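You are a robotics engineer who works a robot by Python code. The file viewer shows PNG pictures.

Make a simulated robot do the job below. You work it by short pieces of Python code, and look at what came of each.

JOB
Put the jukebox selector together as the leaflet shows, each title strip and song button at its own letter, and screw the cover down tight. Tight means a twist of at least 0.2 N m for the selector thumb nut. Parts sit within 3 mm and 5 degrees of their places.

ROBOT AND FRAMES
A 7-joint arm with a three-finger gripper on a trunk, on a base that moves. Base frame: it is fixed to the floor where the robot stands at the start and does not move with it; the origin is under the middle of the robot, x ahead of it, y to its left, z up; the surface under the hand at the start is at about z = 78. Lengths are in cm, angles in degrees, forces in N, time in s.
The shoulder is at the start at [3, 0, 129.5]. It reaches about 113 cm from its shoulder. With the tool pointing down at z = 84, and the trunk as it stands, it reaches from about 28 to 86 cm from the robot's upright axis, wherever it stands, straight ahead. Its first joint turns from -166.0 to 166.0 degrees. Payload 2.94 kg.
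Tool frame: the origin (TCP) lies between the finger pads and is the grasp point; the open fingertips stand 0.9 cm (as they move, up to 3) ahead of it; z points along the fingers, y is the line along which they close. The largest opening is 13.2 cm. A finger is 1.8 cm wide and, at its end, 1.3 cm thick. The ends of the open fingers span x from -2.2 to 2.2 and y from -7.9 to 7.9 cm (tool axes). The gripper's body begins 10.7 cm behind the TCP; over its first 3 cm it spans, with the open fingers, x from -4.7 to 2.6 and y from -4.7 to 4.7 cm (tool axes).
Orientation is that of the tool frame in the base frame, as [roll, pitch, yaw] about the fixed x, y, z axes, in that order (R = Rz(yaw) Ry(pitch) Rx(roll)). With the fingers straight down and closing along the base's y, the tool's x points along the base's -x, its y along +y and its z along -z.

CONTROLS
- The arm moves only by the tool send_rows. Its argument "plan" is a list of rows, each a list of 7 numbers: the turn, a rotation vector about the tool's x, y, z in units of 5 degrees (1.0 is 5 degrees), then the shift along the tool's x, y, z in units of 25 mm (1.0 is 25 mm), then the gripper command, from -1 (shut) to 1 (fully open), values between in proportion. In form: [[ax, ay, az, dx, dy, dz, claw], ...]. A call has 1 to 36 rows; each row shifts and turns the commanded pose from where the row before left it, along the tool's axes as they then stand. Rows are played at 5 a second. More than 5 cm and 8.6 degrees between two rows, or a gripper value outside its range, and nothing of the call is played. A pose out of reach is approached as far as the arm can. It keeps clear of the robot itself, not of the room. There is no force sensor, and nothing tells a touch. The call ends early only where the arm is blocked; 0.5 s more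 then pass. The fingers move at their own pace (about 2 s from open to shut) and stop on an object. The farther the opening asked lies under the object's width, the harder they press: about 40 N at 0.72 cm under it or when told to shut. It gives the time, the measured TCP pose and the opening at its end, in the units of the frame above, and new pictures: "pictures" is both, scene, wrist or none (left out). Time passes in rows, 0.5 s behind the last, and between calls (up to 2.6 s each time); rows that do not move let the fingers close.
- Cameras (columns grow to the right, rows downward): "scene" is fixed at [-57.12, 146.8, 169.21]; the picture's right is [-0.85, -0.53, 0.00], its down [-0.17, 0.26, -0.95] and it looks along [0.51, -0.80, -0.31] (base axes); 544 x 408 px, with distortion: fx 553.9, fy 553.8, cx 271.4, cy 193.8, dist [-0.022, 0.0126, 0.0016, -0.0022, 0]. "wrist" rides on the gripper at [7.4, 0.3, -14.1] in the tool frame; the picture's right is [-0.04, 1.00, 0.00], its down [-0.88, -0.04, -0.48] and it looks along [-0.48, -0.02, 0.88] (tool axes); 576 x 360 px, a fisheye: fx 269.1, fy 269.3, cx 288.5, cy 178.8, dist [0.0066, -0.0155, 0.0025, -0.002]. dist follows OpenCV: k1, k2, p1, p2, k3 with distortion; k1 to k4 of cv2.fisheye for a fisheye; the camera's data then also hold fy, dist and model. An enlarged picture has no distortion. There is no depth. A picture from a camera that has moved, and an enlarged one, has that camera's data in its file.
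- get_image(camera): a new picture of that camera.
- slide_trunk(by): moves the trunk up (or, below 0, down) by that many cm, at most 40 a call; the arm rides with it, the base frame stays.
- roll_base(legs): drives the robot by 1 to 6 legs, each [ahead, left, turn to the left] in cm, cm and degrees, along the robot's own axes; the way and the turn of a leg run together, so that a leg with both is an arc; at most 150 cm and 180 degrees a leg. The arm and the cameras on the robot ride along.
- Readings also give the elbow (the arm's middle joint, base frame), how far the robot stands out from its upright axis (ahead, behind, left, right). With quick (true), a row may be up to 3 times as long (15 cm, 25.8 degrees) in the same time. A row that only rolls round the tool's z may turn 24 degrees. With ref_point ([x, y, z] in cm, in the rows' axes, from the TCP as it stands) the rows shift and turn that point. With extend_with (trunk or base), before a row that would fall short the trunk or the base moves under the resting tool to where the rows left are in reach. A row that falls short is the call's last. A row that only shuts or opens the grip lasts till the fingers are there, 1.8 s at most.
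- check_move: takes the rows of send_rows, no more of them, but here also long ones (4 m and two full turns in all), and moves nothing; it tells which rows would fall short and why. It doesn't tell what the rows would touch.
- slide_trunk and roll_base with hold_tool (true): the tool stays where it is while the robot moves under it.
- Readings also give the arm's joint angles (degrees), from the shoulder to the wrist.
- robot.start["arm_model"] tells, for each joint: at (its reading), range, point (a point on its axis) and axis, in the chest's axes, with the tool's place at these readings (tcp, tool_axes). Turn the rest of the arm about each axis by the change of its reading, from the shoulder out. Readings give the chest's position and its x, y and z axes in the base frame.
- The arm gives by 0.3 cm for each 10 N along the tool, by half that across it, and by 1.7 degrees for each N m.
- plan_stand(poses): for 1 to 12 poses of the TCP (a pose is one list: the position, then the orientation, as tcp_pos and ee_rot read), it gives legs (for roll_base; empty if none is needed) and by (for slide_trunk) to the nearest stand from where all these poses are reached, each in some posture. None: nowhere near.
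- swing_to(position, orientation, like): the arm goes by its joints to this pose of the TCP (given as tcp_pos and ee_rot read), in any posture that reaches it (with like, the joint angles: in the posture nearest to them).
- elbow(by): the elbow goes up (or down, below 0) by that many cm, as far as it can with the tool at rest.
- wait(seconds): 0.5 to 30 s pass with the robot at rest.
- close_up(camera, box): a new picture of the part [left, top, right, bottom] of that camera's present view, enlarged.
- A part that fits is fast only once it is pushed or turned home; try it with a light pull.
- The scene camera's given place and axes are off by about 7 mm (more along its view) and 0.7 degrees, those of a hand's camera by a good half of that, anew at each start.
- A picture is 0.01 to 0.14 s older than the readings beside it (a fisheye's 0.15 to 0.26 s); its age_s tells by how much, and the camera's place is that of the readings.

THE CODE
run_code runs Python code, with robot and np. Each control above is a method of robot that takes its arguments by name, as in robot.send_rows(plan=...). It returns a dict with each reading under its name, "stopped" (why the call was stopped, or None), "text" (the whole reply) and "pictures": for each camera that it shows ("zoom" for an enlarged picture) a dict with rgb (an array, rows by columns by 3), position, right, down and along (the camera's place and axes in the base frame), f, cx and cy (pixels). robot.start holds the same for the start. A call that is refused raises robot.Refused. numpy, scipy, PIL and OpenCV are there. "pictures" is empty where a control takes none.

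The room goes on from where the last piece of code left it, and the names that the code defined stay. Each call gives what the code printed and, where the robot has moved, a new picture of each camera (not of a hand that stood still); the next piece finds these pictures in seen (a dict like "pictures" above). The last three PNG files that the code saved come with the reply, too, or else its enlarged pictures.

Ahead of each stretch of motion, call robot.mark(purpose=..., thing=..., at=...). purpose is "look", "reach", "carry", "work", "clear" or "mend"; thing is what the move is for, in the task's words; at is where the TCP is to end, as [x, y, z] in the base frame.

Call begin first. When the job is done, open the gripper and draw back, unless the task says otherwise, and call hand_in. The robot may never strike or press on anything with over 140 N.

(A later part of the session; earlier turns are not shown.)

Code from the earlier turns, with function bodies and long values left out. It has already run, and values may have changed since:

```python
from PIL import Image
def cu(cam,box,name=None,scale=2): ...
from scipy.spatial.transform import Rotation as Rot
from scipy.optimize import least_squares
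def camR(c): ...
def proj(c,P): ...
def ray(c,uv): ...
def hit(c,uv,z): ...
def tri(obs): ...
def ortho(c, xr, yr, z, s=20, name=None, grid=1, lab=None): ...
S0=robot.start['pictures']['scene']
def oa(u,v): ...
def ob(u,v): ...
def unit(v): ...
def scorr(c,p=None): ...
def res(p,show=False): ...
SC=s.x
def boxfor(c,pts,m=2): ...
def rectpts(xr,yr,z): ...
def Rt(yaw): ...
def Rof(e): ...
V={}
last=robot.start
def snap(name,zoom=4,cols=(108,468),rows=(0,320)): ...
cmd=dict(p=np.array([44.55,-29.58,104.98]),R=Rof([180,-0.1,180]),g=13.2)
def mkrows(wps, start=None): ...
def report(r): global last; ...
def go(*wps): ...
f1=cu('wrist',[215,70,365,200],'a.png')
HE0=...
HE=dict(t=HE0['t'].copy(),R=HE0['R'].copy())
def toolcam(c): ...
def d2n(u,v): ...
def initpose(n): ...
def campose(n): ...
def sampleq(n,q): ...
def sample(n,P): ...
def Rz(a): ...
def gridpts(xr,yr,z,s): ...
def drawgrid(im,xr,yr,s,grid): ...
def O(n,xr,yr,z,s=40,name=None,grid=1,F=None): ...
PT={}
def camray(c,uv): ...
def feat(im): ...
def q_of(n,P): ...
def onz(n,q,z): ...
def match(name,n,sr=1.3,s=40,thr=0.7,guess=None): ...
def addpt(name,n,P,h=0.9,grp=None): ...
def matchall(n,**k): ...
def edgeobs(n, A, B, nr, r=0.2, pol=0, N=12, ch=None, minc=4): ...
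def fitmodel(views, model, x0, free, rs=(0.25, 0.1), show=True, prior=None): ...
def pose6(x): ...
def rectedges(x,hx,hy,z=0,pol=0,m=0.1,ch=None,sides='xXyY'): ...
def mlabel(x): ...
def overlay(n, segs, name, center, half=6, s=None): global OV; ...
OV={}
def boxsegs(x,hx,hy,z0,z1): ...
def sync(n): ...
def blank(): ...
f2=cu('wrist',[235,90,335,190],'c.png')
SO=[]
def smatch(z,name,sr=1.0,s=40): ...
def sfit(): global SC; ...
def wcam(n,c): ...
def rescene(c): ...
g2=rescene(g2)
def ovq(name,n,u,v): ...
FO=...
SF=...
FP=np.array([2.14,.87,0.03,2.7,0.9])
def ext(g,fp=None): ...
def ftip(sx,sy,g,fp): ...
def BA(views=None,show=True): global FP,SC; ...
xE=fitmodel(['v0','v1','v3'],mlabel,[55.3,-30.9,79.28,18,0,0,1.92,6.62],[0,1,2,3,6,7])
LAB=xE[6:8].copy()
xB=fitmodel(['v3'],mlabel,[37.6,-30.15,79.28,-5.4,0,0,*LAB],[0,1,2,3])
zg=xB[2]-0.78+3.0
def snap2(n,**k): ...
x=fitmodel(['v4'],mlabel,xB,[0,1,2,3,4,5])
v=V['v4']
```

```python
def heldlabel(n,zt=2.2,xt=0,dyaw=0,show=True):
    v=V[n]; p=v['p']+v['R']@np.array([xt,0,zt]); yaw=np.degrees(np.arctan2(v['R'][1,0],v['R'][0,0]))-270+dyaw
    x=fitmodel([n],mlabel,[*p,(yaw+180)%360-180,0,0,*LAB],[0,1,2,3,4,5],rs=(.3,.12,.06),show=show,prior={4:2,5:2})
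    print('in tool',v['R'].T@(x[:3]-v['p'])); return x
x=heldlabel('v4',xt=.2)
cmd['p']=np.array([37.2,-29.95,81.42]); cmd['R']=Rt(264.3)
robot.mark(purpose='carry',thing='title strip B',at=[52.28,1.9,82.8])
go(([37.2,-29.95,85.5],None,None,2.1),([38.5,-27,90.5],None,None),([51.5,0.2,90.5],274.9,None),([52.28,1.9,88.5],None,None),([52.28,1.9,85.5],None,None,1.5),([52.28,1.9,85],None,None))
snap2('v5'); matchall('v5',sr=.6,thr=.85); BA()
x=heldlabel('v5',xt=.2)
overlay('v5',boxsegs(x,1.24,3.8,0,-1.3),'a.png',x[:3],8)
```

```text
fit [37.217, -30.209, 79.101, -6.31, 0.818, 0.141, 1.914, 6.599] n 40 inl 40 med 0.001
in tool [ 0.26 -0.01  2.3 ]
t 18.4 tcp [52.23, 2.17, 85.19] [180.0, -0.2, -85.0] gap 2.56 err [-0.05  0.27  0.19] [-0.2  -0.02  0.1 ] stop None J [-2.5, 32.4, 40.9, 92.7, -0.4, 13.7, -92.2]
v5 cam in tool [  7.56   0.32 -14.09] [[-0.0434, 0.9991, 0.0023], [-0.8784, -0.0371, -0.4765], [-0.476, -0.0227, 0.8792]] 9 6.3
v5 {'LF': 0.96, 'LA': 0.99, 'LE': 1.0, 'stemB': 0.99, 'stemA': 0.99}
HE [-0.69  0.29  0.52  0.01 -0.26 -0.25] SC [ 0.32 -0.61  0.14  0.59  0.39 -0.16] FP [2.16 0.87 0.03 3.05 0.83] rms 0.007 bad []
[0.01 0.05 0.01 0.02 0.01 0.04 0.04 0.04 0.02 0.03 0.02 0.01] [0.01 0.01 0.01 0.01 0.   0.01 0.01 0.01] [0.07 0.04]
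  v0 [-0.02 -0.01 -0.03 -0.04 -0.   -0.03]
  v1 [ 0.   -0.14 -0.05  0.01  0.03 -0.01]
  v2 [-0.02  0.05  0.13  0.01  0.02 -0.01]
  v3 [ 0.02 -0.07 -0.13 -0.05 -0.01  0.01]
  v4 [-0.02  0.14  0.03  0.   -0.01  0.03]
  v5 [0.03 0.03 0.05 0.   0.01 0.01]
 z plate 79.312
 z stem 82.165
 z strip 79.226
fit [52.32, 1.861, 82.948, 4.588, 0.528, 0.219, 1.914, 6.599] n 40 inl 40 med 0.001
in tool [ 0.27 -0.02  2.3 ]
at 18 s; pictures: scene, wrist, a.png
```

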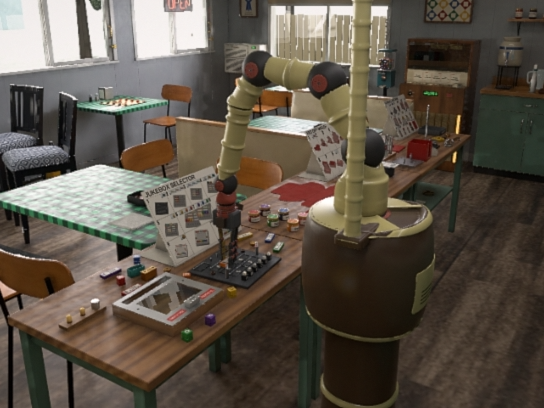

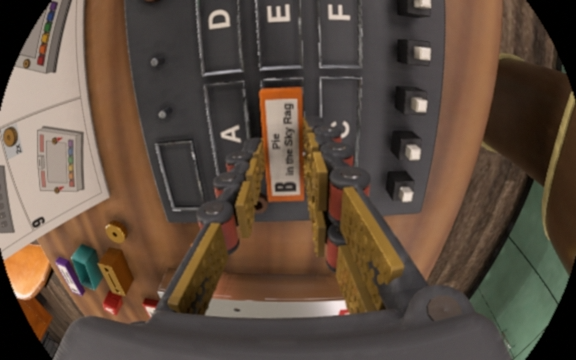

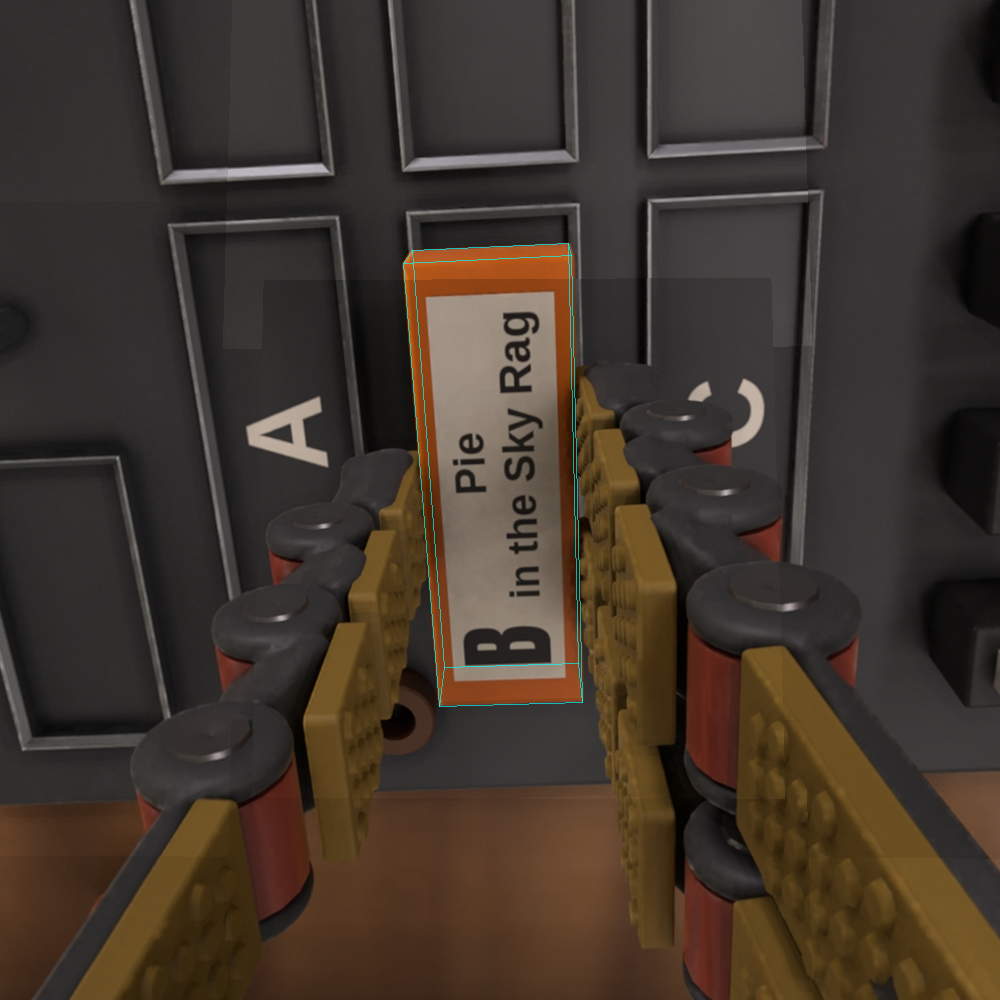

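```python
def mplate(x):
    p,R=pose6(x); E=[]
    for i in(-1,0,1):
        for j in(-.5,.5):
            c=p+R@[i*x[6],j*x[7],0]; E+=rectedges([*c,*x[3:6]],x[8]/2,x[9]/2,0.4,-1,m=.3)
    return E
x0=[52.65,-2.5,79.31,4.8,0,0,4.2,8.8,3.0,8.15]
for vs in (['v2'],['v5'],['v0'],['v1']): fitmodel(vs,mplate,x0,[0,1,3,6,7,8,9],rs=(.2,.08,.05))
xP=fitmodel(['v2','v5','v0','v1'],mplate,x0,[0,1,2,3,4,5,6,7,8,9],rs=(.2,.08,.05))
overlay('v2',mplate(xP),'a.png',xP[:3]+[0,2,0],8)
```

```text
fit [52.677, -2.644, 79.31, 4.823, 0.0, 0.0, 4.194, 8.785, 3.028, 8.113] n 214 inl 213 med 0.003
fit [52.676, -2.64, 79.31, 4.818, 0.0, 0.0, 4.194, 8.757, 3.027, 8.084] n 181 inl 175 med 0.003
fit [52.655, -2.68, 79.31, 4.83, 0.0, 0.0, 4.186, 8.764, 3.047, 8.116] n 161 inl 156 med 0.003
fit [57.876, -65.833, 79.31, 4.729, 0.0, 0.0, 4.185, -117.937, 3.033, 8.143] n 91 inl 91 med 0.004
fit [52.68, -2.638, 79.255, 4.813, -0.094, 0.075, 4.202, 8.805, 3.043, 8.137] n 733 inl 721 med 0.005
at 18 s; pictures: a.png
```

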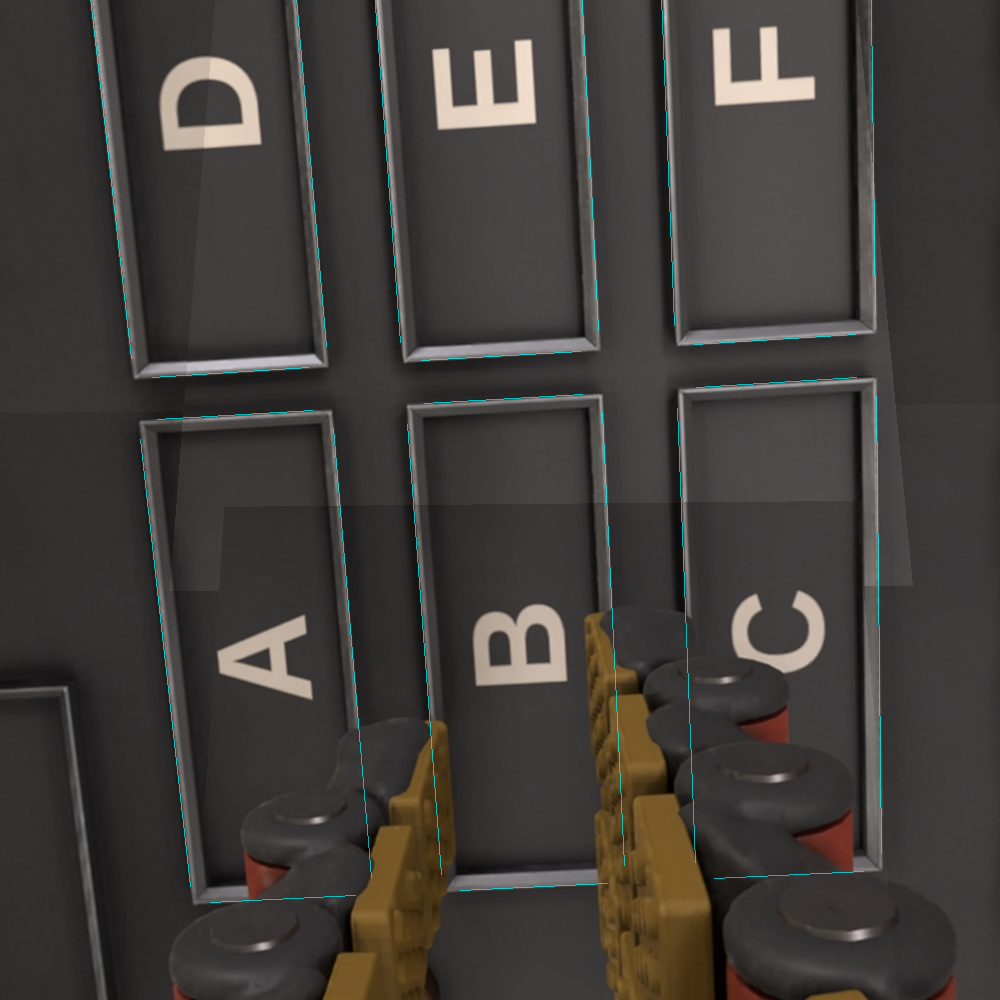

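```python
xP=np.array([52.68,-2.64,79.28,4.82,0,0,4.2,8.8,3.04,8.12])
def PL(X,Y,Z=0): return xP[:3]+Rz(xP[3])@np.array([X,Y,Z])
def toPL(P): return Rz(xP[3]).T@(np.asarray(P)[:3]-xP[:3])
POCK=dict(A=(4.2,4.4),B=(0,4.4),C=(-4.2,4.4),D=(4.2,-4.4),E=(0,-4.4),F=(-4.2,-4.4))
d=PL(*POCK['B'],1.3)-x[:3]; print(d)
p=cmd['p'].copy(); R=Rz(xP[3]-x[3])@cmd['R']
go((p+[d[0],d[1],-1.0],R,None,1.2),(p+d+[0,0,-.25],None,None,.5))
snap2('v6'); matchall('v6',sr=.6,thr=.85); BA(show=False)
x=heldlabel('v6',xt=.2); print(toPL(x), V['v6']['p']-V['v5']['p'])
overlay('v6',boxsegs(x,1.24,3.8,0,-1.3),'a.png',x[:3],6)
cu('scene',[205,235,265,280],'b.png');
```

```text
[-0.01 -0.12 -2.37]
t 19.9 tcp [52.32, 1.71, 83.01] [180.0, -0.8, -84.7] gap 2.56 err [ 0.05 -0.07  0.63] [-0.8  -0.07  0.17] stop None J [-2.3, 35.4, 41.4, 90.3, -3.3, 12.7, -89.8]
v6 cam in tool [  7.41   0.31 -14.12] [[-0.0427, 0.9991, -0.0004], [-0.8779, -0.0377, -0.4774], [-0.477, -0.02, 0.8787]] 9 6.4
v6 {'LF': 0.97, 'LE': 1.0, 'stemB': 0.98, 'stemA': 0.99}
fit [52.365, 1.366, 80.762, 5.031, -1.338, 0.05, 1.914, 6.599] n 40 inl 40 med 0.001
in tool [ 0.25 -0.02  2.29]
[0.02 4.02 1.48] [ 0.05 -0.52 -2.19]
at 20 s; pictures: scene, wrist, a.png, b.png
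```

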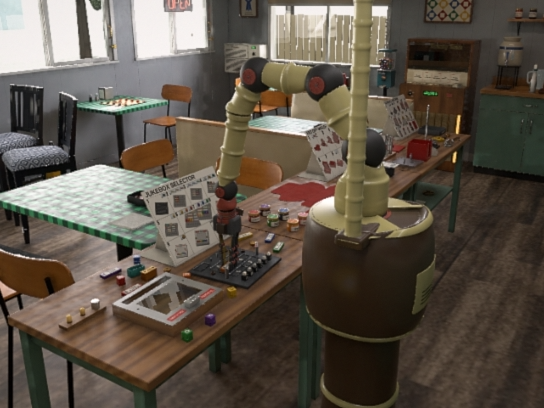

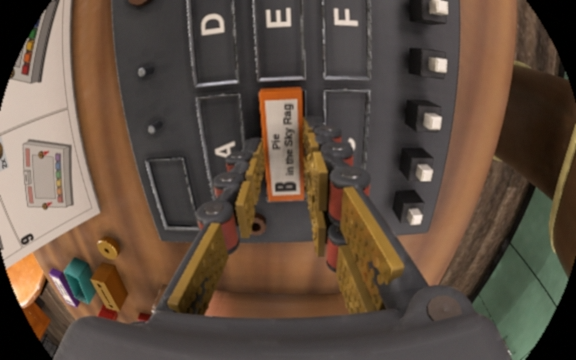

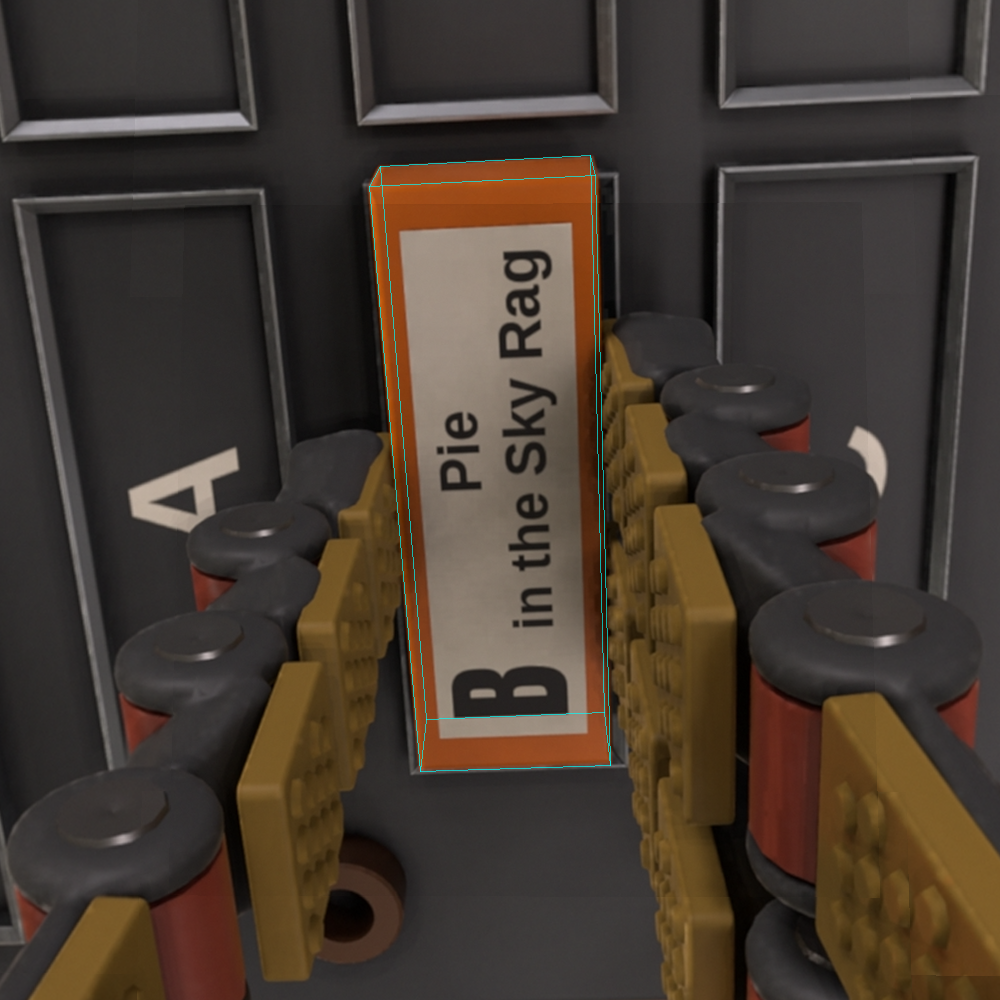

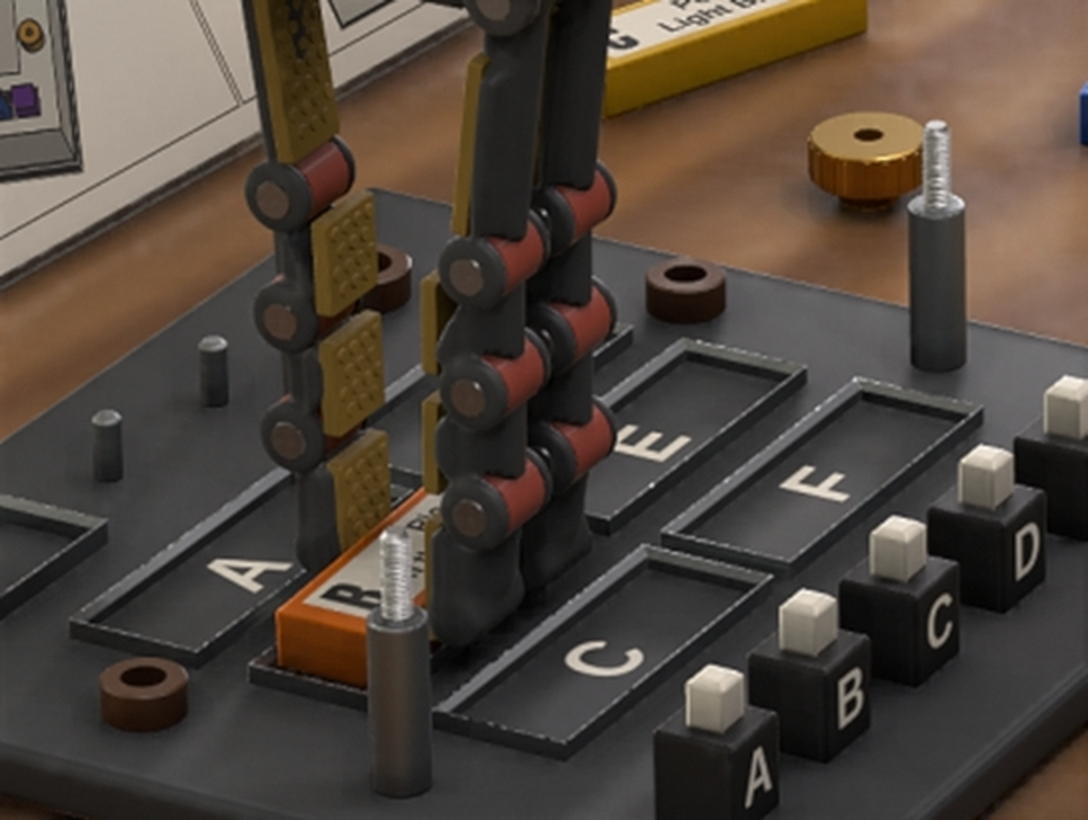

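```python
print(last['text'])
robot.mark(purpose='mend',thing='title strip B',at=[52.3,2.0,82.8])
p=cmd['p'].copy()
go((p+[0,0.1,.85],None,None,.5))
snap2('v7',cols=(170,410),rows=(0,220)); matchall('v7',sr=.6,thr=.85); BA(show=False)
x=heldlabel('v7',xt=.2); print(toPL(x), V['v7']['p']-cmd['p'], V['v6']['p']-p); print(last['text'])
```

```text
clock: 19.9
tcp_pos: [52.32, 1.71, 83.01]
ee_rot: [180.0, -0.8, -84.7]
finger_gap: 2.56
joint angles: [-2.3, 35.4, 41.4, 90.3, -3.3, 12.7, -89.8]
elbow: [38.9, 1.5, 149.52]
joints allow a turn about the tool's z of: [260.0, -80.0]
trunk travel left (down, up): [-35.9, 18.1]
robot x, y, heading: [-0.06, -0.1, -0.1]
stands out: [57.4, 27.0, 28.1, 27.0]
chest position: [0.5, 0.08, 130.09]
chest axes: [[1.0, 0.0001, -0.0036], [-0.0001, 1.0, -0.0015], [0.0036, 0.0015, 1.0]]
t 20.8 tcp [52.28, 1.92, 83.26] [-180.0, -0.2, -84.5] gap 2.5 err [0.01 0.04 0.03] [-0.2  -0.02  0.37] stop None J [-2.3, 34.7, 41.4, 91.0, -0.6, 12.5, -92.7]
v7 cam in tool [  7.5    0.36 -14.05] [[-0.0443, 0.999, 0.0016], [-0.8785, -0.0382, -0.4762], [-0.4757, -0.0225, 0.8793]] 4 3.2
v7 {'LF': 0.98, 'LA': 0.88, 'LE': 0.99, 'stemB': 0.94, 'stemA': 0.95}
fit [52.371, 1.607, 80.975, 5.287, -1.828, -0.173, 1.914, 6.599] n 40 inl 40 med 0.001
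in tool [ 0.24 -0.01  2.27]
[0.05 4.26 1.7 ] [ 0.06 -0.03  0.02] [ 0.04 -0.13  0.67]
clock: 20.8
tcp_pos: [52.28, 1.92, 83.26]
ee_rot: [-180.0, -0.2, -84.5]
finger_gap: 2.5
joint angles: [-2.3, 34.7, 41.4, 91.0, -0.6, 12.5, -92.7]
elbow: [38.23, 1.56, 149.61]
joints allow a turn about the tool's z of: [260.0, -80.0]
trunk travel left (down, up): [-36.5, 17.5]
robot x, y, heading: [-0.05, -0.1, -0.1]
stands out: [57.1, 27.0, 28.1, 27.0]
chest position: [0.7, 0.19, 130.07]
chest axes: [[1.0, 0.0, -0.005], [0.0, 1.0, -0.0012], [0.005, 0.0012, 1.0]]
at 21 s; pictures: scene, wrist
```

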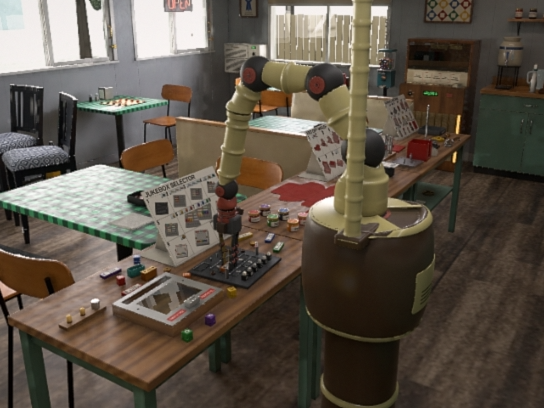

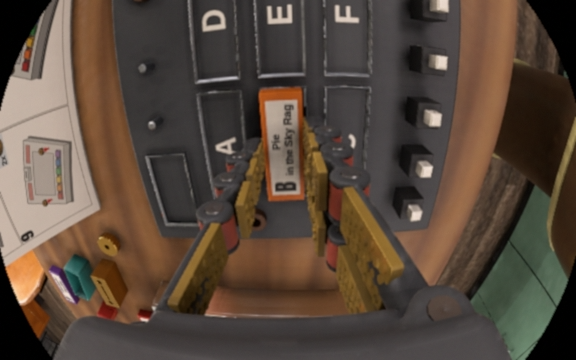

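```python
def resync(dp=(0,0,0),dr=(0,0,0)):
    cmd['p']=cmd['p']+np.array(dp); cmd['R']=Rot.from_rotvec(dr,degrees=True).as_matrix()@cmd['R']
resync((0.04,-0.02,0.03),(-0.15,-0.03,0.3))
p=cmd['p'].copy(); dd=Rz(4.82)@np.array([-.04,.16,0])
go((p+dd,Rt(270+4.82+0.25),None),(None,None,None),(p+dd+[0,0,-.75],None,None,.25))
snap2('v8',cols=(170,410),rows=(0,220)); matchall('v8',sr=.6,thr=.85); BA(show=False)
x=heldlabel('v8',xt=.2); print(toPL(x), V['v8']['p']-cmd['p'])
overlay('v8',boxsegs(x,1.24,3.8,0,-1.3),'a.png',x[:3],6)
```

```text
t 22.2 tcp [52.15, 2.01, 82.92] [-179.9, 0.6, -84.9] gap 2.5 err [-0.11 -0.01  0.41] [ 0.61 -0.05  0.03] stop None J [-2.0, 35.4, 41.5, 90.5, 3.1, 12.4, -96.1]
v8 cam in tool [  7.47   0.24 -14.05] [[-0.0446, 0.999, -0.0013], [-0.8782, -0.0398, -0.4767], [-0.4762, -0.0201, 0.8791]] 4 3.2
v8 {'LF': 0.97, 'LA': 0.93, 'LE': 1.0, 'stemB': 0.94, 'stemA': 0.93}
fit [52.221, 1.765, 80.659, 4.838, -1.038, -0.166, 1.914, 6.599] n 40 inl 40 med 0.001
in tool [ 0.24 -0.01  2.27]
[-0.09  4.43  1.38] [-0.07 -0.04  0.42]
at 22 s; pictures: scene, wrist, a.png
```

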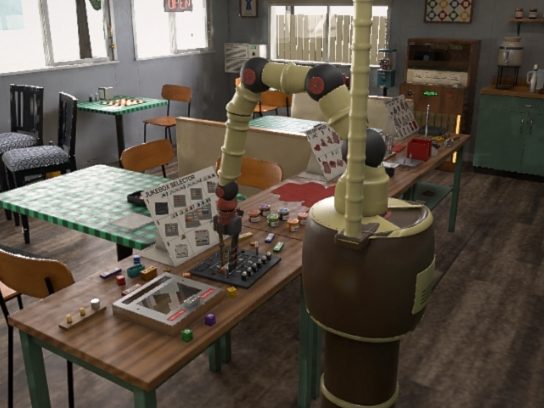

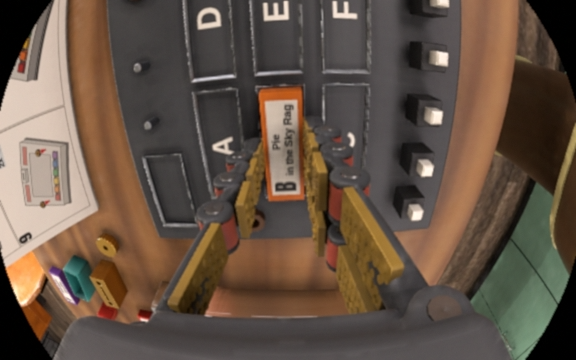

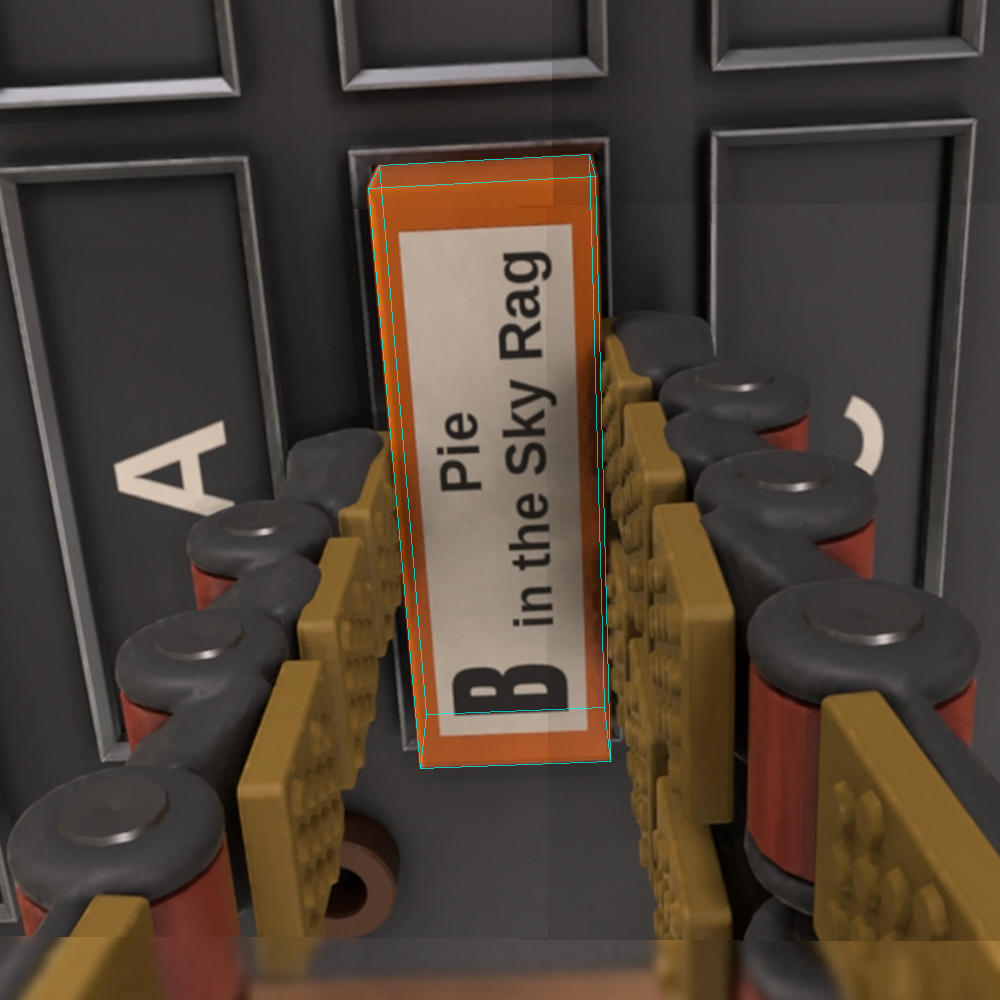

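```python
LOG=[]
_report=report
def report(r):
    _report(r); LOG.append(dict(p=cmd['p'].copy(),R=cmd['R'].copy(),mp=np.array(r['tcp_pos']),mR=Rof(r['ee_rot']),t=r['clock']))
xC=fitmodel(['v0'],mlabel,[65.3,-26.5,79.24,-16.7,0,0,*LAB],[0,1,3],rs=(.3,.12,.06))
print(fitmodel(['v0','v1','v3'],mlabel,xC,[0,1,2,3]))
def up(z): return [cmd['p'][0],cmd['p'][1],z]
robot.mark(purpose='clear',thing='title strip B',at=up(90))
go((up(82.85),None,3.3),(None,None,None),(up(85.5),None,None,2.7))
robot.mark(purpose='reach',thing='title strip C',at=[xC[0],xC[1],81.5])
go(([53,0.5,90.3],None,4.0),([64,-24.5,89],270+xC[3],None),([xC[0],xC[1],86],None,None,3),([xC[0],xC[1],83],None,None,1.5),([xC[0],xC[1],81.5],None,None,.75),(None,None,None),(None,None,1.8))
snap2('v9',cols=(170,410),rows=(0,220))
x=heldlabel('v9')
overlay('v9',boxsegs(x,1.24,3.8,0,-1.3),'a.png',x[:3],6)
cu('scene',[205,235,265,280],'b.png');
```

```text
fit [65.097, -26.431, 79.24, -16.783, 0.0, 0.0, 1.914, 6.599] n 40 inl 40 med 0.001
fit [65.179, -26.423, 79.118, -16.753, 0.0, 0.0, 1.914, 6.599] n 91 inl 56 med 0.011
[ 65.18 -26.42  79.12 -16.75   0.     0.     1.91   6.6 ]
t 23.3 tcp [52.19, 2.24, 85.5] [180.0, 0.0, -84.8] gap 3.34 err [-0.07  0.22  0.  ] [0.   0.   0.13] stop None J [-2.5, 32.0, 40.8, 92.8, 0.0, 14.0, -92.5]
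t 29.0 tcp [64.7, -26.32, 81.61] [179.8, 0.4, -107.1] gap 2.45 err [-0.4   0.11  0.11] [ 0.44  0.07 -0.32] stop None J [23.3, 54.7, 28.4, 64.6, 0.6, 32.2, -96.9]
v9 cam in tool [  7.53   0.16 -14.12] [[-0.0411, 0.9992, -0.0004], [-0.8799, -0.0364, -0.4738], [-0.4734, -0.0191, 0.8806]] 4 3.4
fit [64.835, -26.08, 79.237, -17.09, 0.738, 0.02, 1.914, 6.599] n 40 inl 40 med 0.001
in tool [-0.34 -0.01  2.39]
at 29 s; pictures: scene, wrist, a.png, b.png
```

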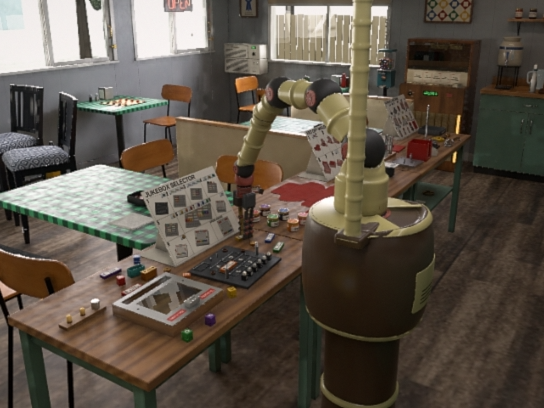

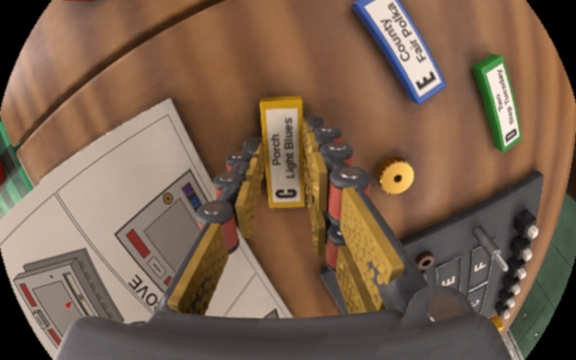

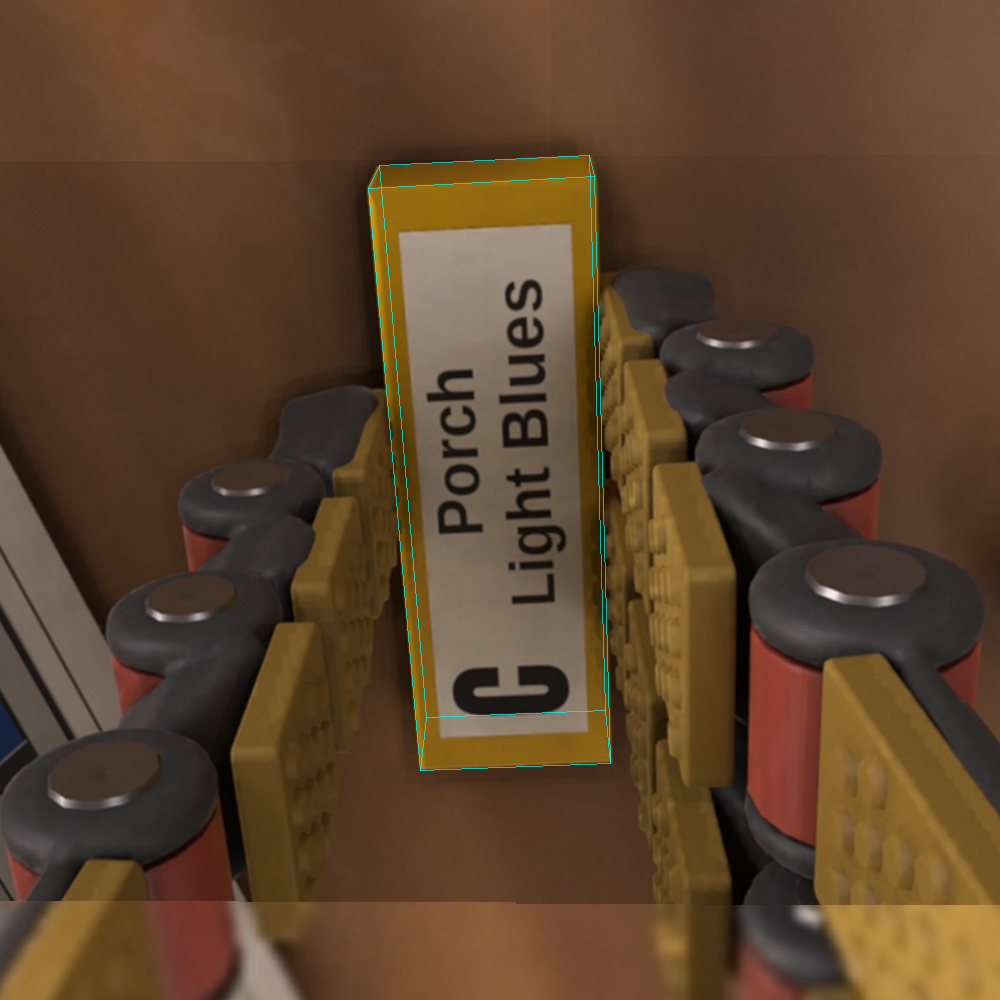

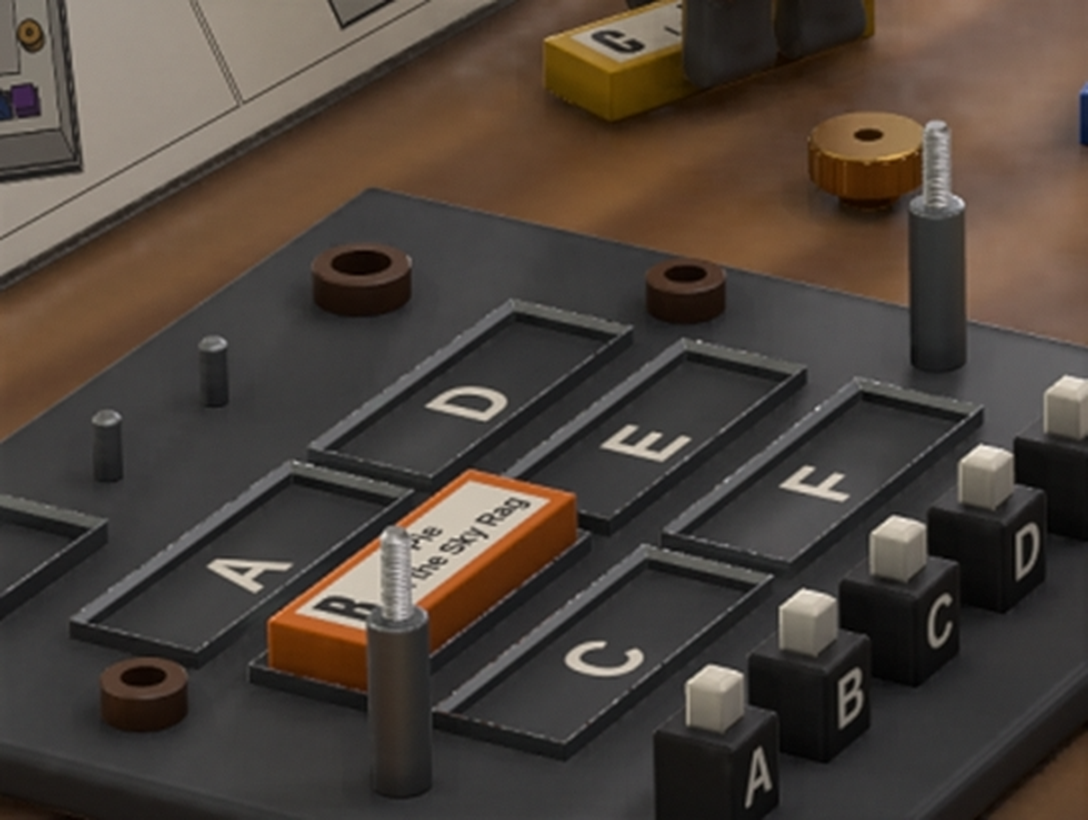

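```python
def applyG(dr,pivot,dp=(0,0,0)):
    R=Rot.from_rotvec(dr,degrees=True).as_matrix(); pivot=np.array(pivot,float)
    for e in [cmd]+LOG: e['p']=pivot+R@(e['p']-pivot)+dp; e['R']=R@e['R']
applyG((0.15,0,-0.25),(52.3,2,83))
def intool(n,x):
    v=V[n]; p,R=pose6(x); return v['R'].T@(p-v['p']), v['R'].T@R
def toolfor(P,yaw,it):
    # tool pose (upright) that puts the held part's origin at P with this yaw
    t,R=it; M=Rt(0)@R; y0=np.degrees(np.arctan2(-M[0,1],M[1,1])); ty=yaw-y0
    return np.asarray(P)-Rt(ty)@t, ty
it=intool('v9',x)
T,ty=toolfor(PL(*POCK['C'],1.3),xP[3],it); print(T,ty)
robot.mark(purpose='carry',thing='title strip C',at=list(T))
go((up(85.5),None,None,2.1),([63.5,-24,90.7],None,None),([T[0]+.8,T[1]-1.2,90.7],ty,None),(T+[0,0,5],None,None,3),(T+[0,0,2],None,None,1.5),(T+[0,0,.8],None,None,.4))
def locate(n,show=True):
    # refine the view's pose on the pocket rims
    x=fitmodel([n],mplate,xP,[0,1,2,3,4,5],rs=(.25,.08,.05),show=show,prior={4:.15,5:.15})
    p,R=pose6(x); p0,R0=pose6(xP); G=R0@R.T; v=V[n]; v['p']=p0+G@(v['p']-p); v['R']=G@v['R']
    print('tcp - cmd',v['p']-cmd['p'],Rot.from_matrix(v['R']@cmd['R'].T).as_rotvec(degrees=True))
snap2('v10',cols=(170,410),rows=(0,220)); locate('v10')
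x=heldlabel('v10',zt=2.39,xt=-.34); print(toPL(x))
overlay('v10',boxsegs(x,1.24,3.8,0,-1.3)+mplate(xP),'a.png',x[:3],7)
```

```text
[48.14  1.06 82.97] -85.11461955665212
t 33.5 tcp [47.88, 1.14, 83.85] [180.0, 0.3, -85.0] gap 2.45 err [-0.26  0.08  0.08] [0.3  0.03 0.11] stop None J [-1.3, 29.9, 45.6, 95.5, 1.4, 8.7, -95.1]
v10 cam in tool [  7.58   0.17 -14.15] [[-0.0411, 0.9992, -0.0007], [-0.8793, -0.0365, -0.4748], [-0.4744, -0.0189, 0.8801]] 4 3.0
fit [52.655, -2.815, 79.251, 4.869, 0.025, -0.452, 4.2, 8.8, 3.04, 8.12] n 201 inl 184 med 0.006
tcp - cmd [-0.14  0.18  0.18] [0.19 0.47 0.14]
fit [47.967, 1.575, 81.55, 4.958, 0.669, 0.163, 1.914, 6.599] n 40 inl 40 med 0.001
in tool [-0.34 -0.01  2.39]
[-4.34  4.6   2.27]
at 34 s; pictures: scene, wrist, a.png
```

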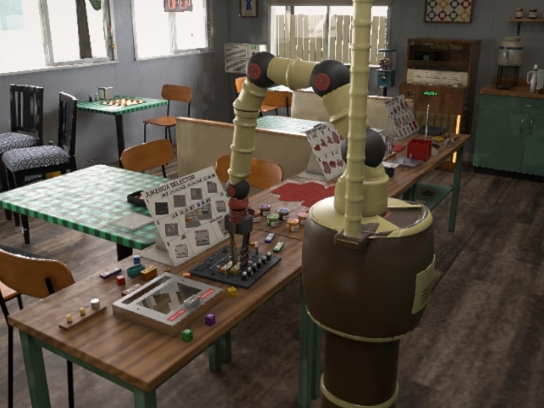

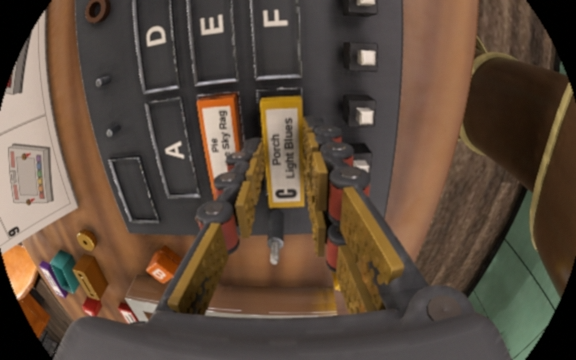

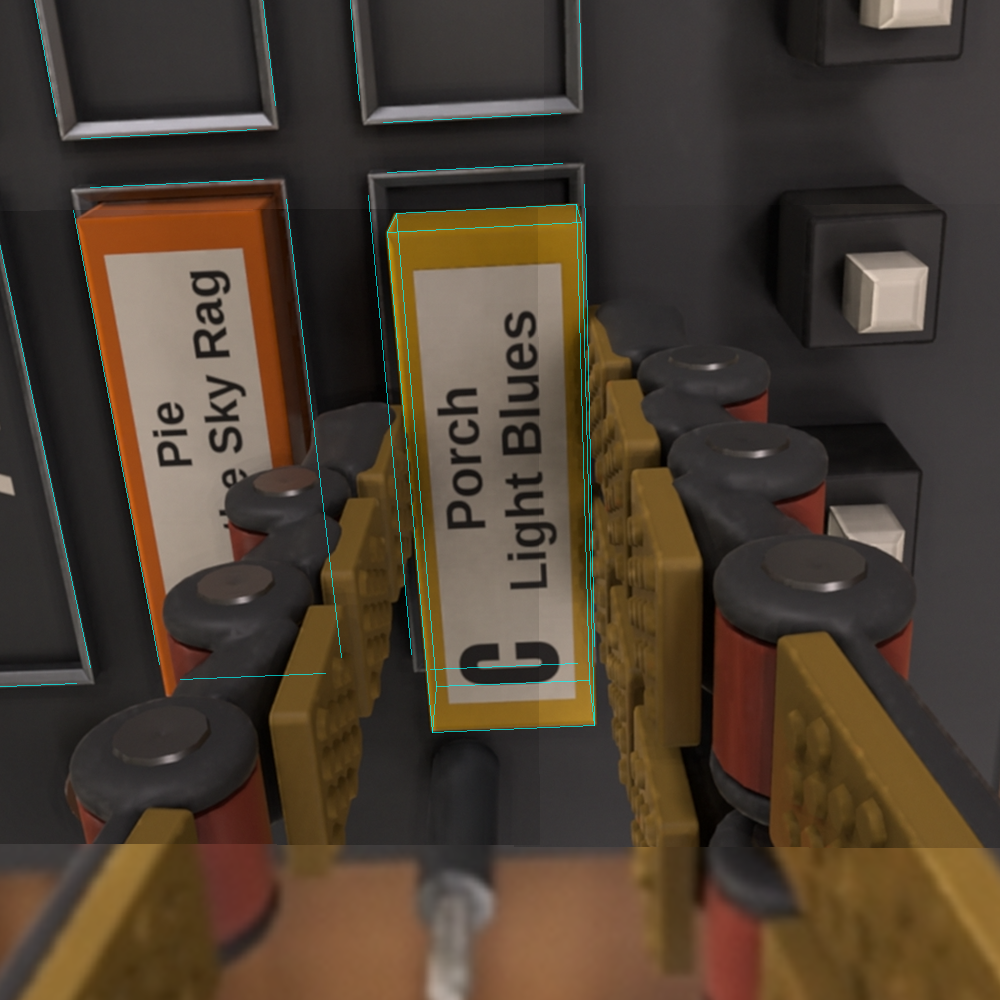

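```python
def locate(n,show=True):
    x=fitmodel([n],mplate,xP,[0,1,2,3],rs=(.25,.08,.05),show=show)
    p,R=pose6(x); p0,R0=pose6(xP); G=R0@R.T; v=V[n]; v['p']=p0+G@(v['p']-p); v['R']=G@v['R']
    print('tcp - cmd',v['p']-cmd['p'],Rot.from_matrix(v['R']@cmd['R'].T).as_rotvec(degrees=True))
initpose('v10'); locate('v10'); x=heldlabel('v10',zt=2.39,xt=-.34); print(toPL(x))
d=PL(*POCK['C'],1.3+.55)-x[:3]; print(d)
go((cmd['p']+d,None,None,.25))
snap2('v11',cols=(170,410),rows=(0,220)); locate('v11')
x=heldlabel('v11',zt=2.39,xt=-.34); print(toPL(x)); print(last['text'])
```

```text
fit [52.648, -2.819, 79.275, 4.892, 0.0, 0.0, 4.2, 8.8, 3.04, 8.12] n 193 inl 177 med 0.006
tcp - cmd [-0.17  0.18  0.12] [0.25 0.03 0.12]
fit [47.958, 1.578, 81.494, 4.94, 0.681, -0.09, 1.914, 6.599] n 40 inl 40 med 0.001
in tool [-0.34 -0.01  2.39]
[-4.35  4.6   2.21]
[ 0.17 -0.19 -0.36]
t 34.2 tcp [48.14, 1.08, 83.36] [180.0, 0.2, -85.0] gap 2.45 err [-0.17  0.21 -0.04] [0.2  0.02 0.11] stop None J [-1.2, 30.6, 45.6, 94.9, 1.2, 8.7, -95.1]
v11 cam in tool [  7.49   0.38 -14.15] [[-0.0436, 0.9991, -0.0006], [-0.8793, -0.0386, -0.4747], [-0.4743, -0.0201, 0.8801]] 4 2.9
fit [52.738, -2.596, 79.175, 4.829, 0.0, 0.0, 4.2, 8.8, 3.04, 8.12] n 188 inl 170 med 0.006
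tcp - cmd [-0.27  0.11  0.09] [0.15 0.02 0.11]
fit [48.025, 1.324, 81.101, 4.932, 0.592, -0.082, 1.914, 6.599] n 40 inl 40 med 0.001
in tool [-0.34 -0.01  2.39]
[-4.31  4.34  1.82]
clock: 34.2
tcp_pos: [48.14, 1.08, 83.36]
ee_rot: [180.0, 0.2, -85.0]
finger_gap: 2.45
joint angles: [-1.2, 30.6, 45.6, 94.9, 1.2, 8.7, -95.1]
elbow: [37.12, 0.51, 150.85]
joints allow a turn about the tool's z of: [260.0, -80.0]
trunk travel left (down, up): [-36.5, 17.5]
robot x, y, heading: [-0.06, -0.1, -0.1]
stands out: [53.0, 27.0, 28.0, 27.0]
chest position: [0.59, 0.19, 129.9]
chest axes: [[1.0, 0.0, -0.005], [0.0, 1.0, -0.0009], [0.005, 0.0009, 1.0]]
at 34 s; pictures: scene, wrist
```

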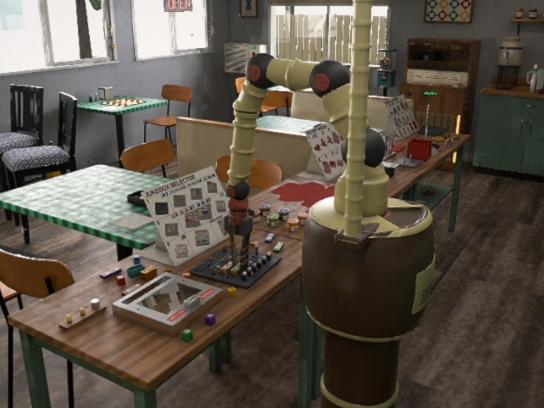

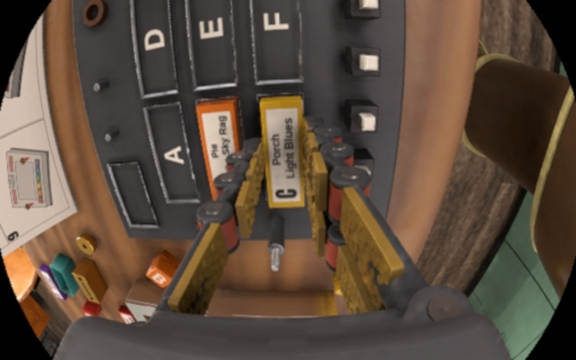

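```python
d=PL(*POCK['C'],1.3)-x[:3]; p=cmd['p'].copy()
go((p+[d[0],d[1],-.2],None,None),(p+d+[0,0,-.25],None,None,.3))
snap2('v12',cols=(170,410),rows=(0,220)); locate('v12')
x=heldlabel('v12',zt=2.39,xt=-.34); print(toPL(x))
xb=fitmodel(['v12'],mlabel,[*PL(0,4.4,1.3),4.82,0,0,*LAB],[0,1,2,3]); print('B',toPL(xb))
```

```text
t 35.2 tcp [48.27, 1.05, 83.1] [180.0, 0.2, -84.9] gap 2.45 err [-0.14  0.11  0.47] [0.2  0.02 0.21] stop None J [-1.2, 31.3, 45.5, 94.2, 1.0, 8.8, -94.9]
v12 cam in tool [  7.61   0.29 -14.09] [[-0.0446, 0.999, 0.0013], [-0.8786, -0.0386, -0.476], [-0.4754, -0.0224, 0.8795]] 4 2.7
fit [52.707, -2.66, 79.274, 4.882, 0.0, 0.0, 4.2, 8.8, 3.04, 8.12] n 195 inl 174 med 0.008
tcp - cmd [-0.14  0.04  0.48] [ 0.19 -0.04  0.13]
fit [48.255, 1.318, 80.721, 4.951, 0.596, -0.139, 1.914, 6.599] n 40 inl 40 med 0.001
in tool [-0.33 -0.01  2.39]
[-4.08  4.32  1.44]
fit [52.267, 1.742, 80.549, 4.846, 0.0, 0.0, 1.914, 6.599] n 23 inl 22 med 0.001
B [-0.04  4.4   1.27]
at 35 s; pictures: scene, wrist
```

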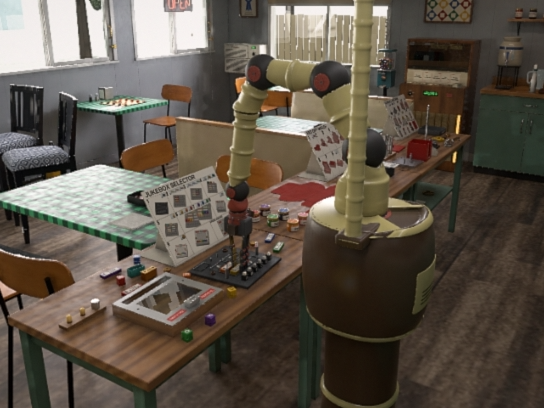

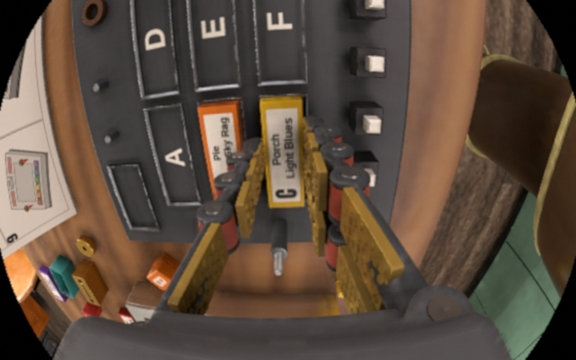

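```python
p=cmd['p'].copy()
go((p+[-.13,.05,0],None,None))
snap2('v13',cols=(170,410),rows=(0,220)); locate('v13')
x=heldlabel('v13',zt=2.39,xt=-.34); print(toPL(x))
O('v5',(62,92),(8,42),79.25,30,'a.png',2)
zs=rescene(cu('scene',[90,250,170,310])); ortho(zs,(62,92),(8,42),79.25,30,'b.png',2);
```

```text
t 35.6 tcp [48.26, 1.05, 83.09] [-179.9, 0.2, -84.9] gap 2.45 err [-0.02  0.06  0.46] [ 0.21 -0.08  0.21] stop None J [-1.2, 31.3, 45.5, 94.2, 1.0, 8.8, -94.9]
v13 cam in tool [  7.6    0.27 -14.09] [[-0.0441, 0.999, -0.0003], [-0.8787, -0.0389, -0.4757], [-0.4753, -0.0207, 0.8796]] 4 2.9
fit [52.704, -2.666, 79.292, 4.874, 0.0, 0.0, 4.2, 8.8, 3.04, 8.12] n 195 inl 172 med 0.007
tcp - cmd [-0.02 -0.    0.45] [ 0.19 -0.09  0.15]
fit [48.249, 1.327, 80.693, 4.972, 0.59, -0.149, 1.914, 6.599] n 40 inl 40 med 0.001
in tool [-0.33 -0.01  2.39]
[-4.08  4.33  1.41]
at 36 s; pictures: scene, wrist, a.png, b.png
```

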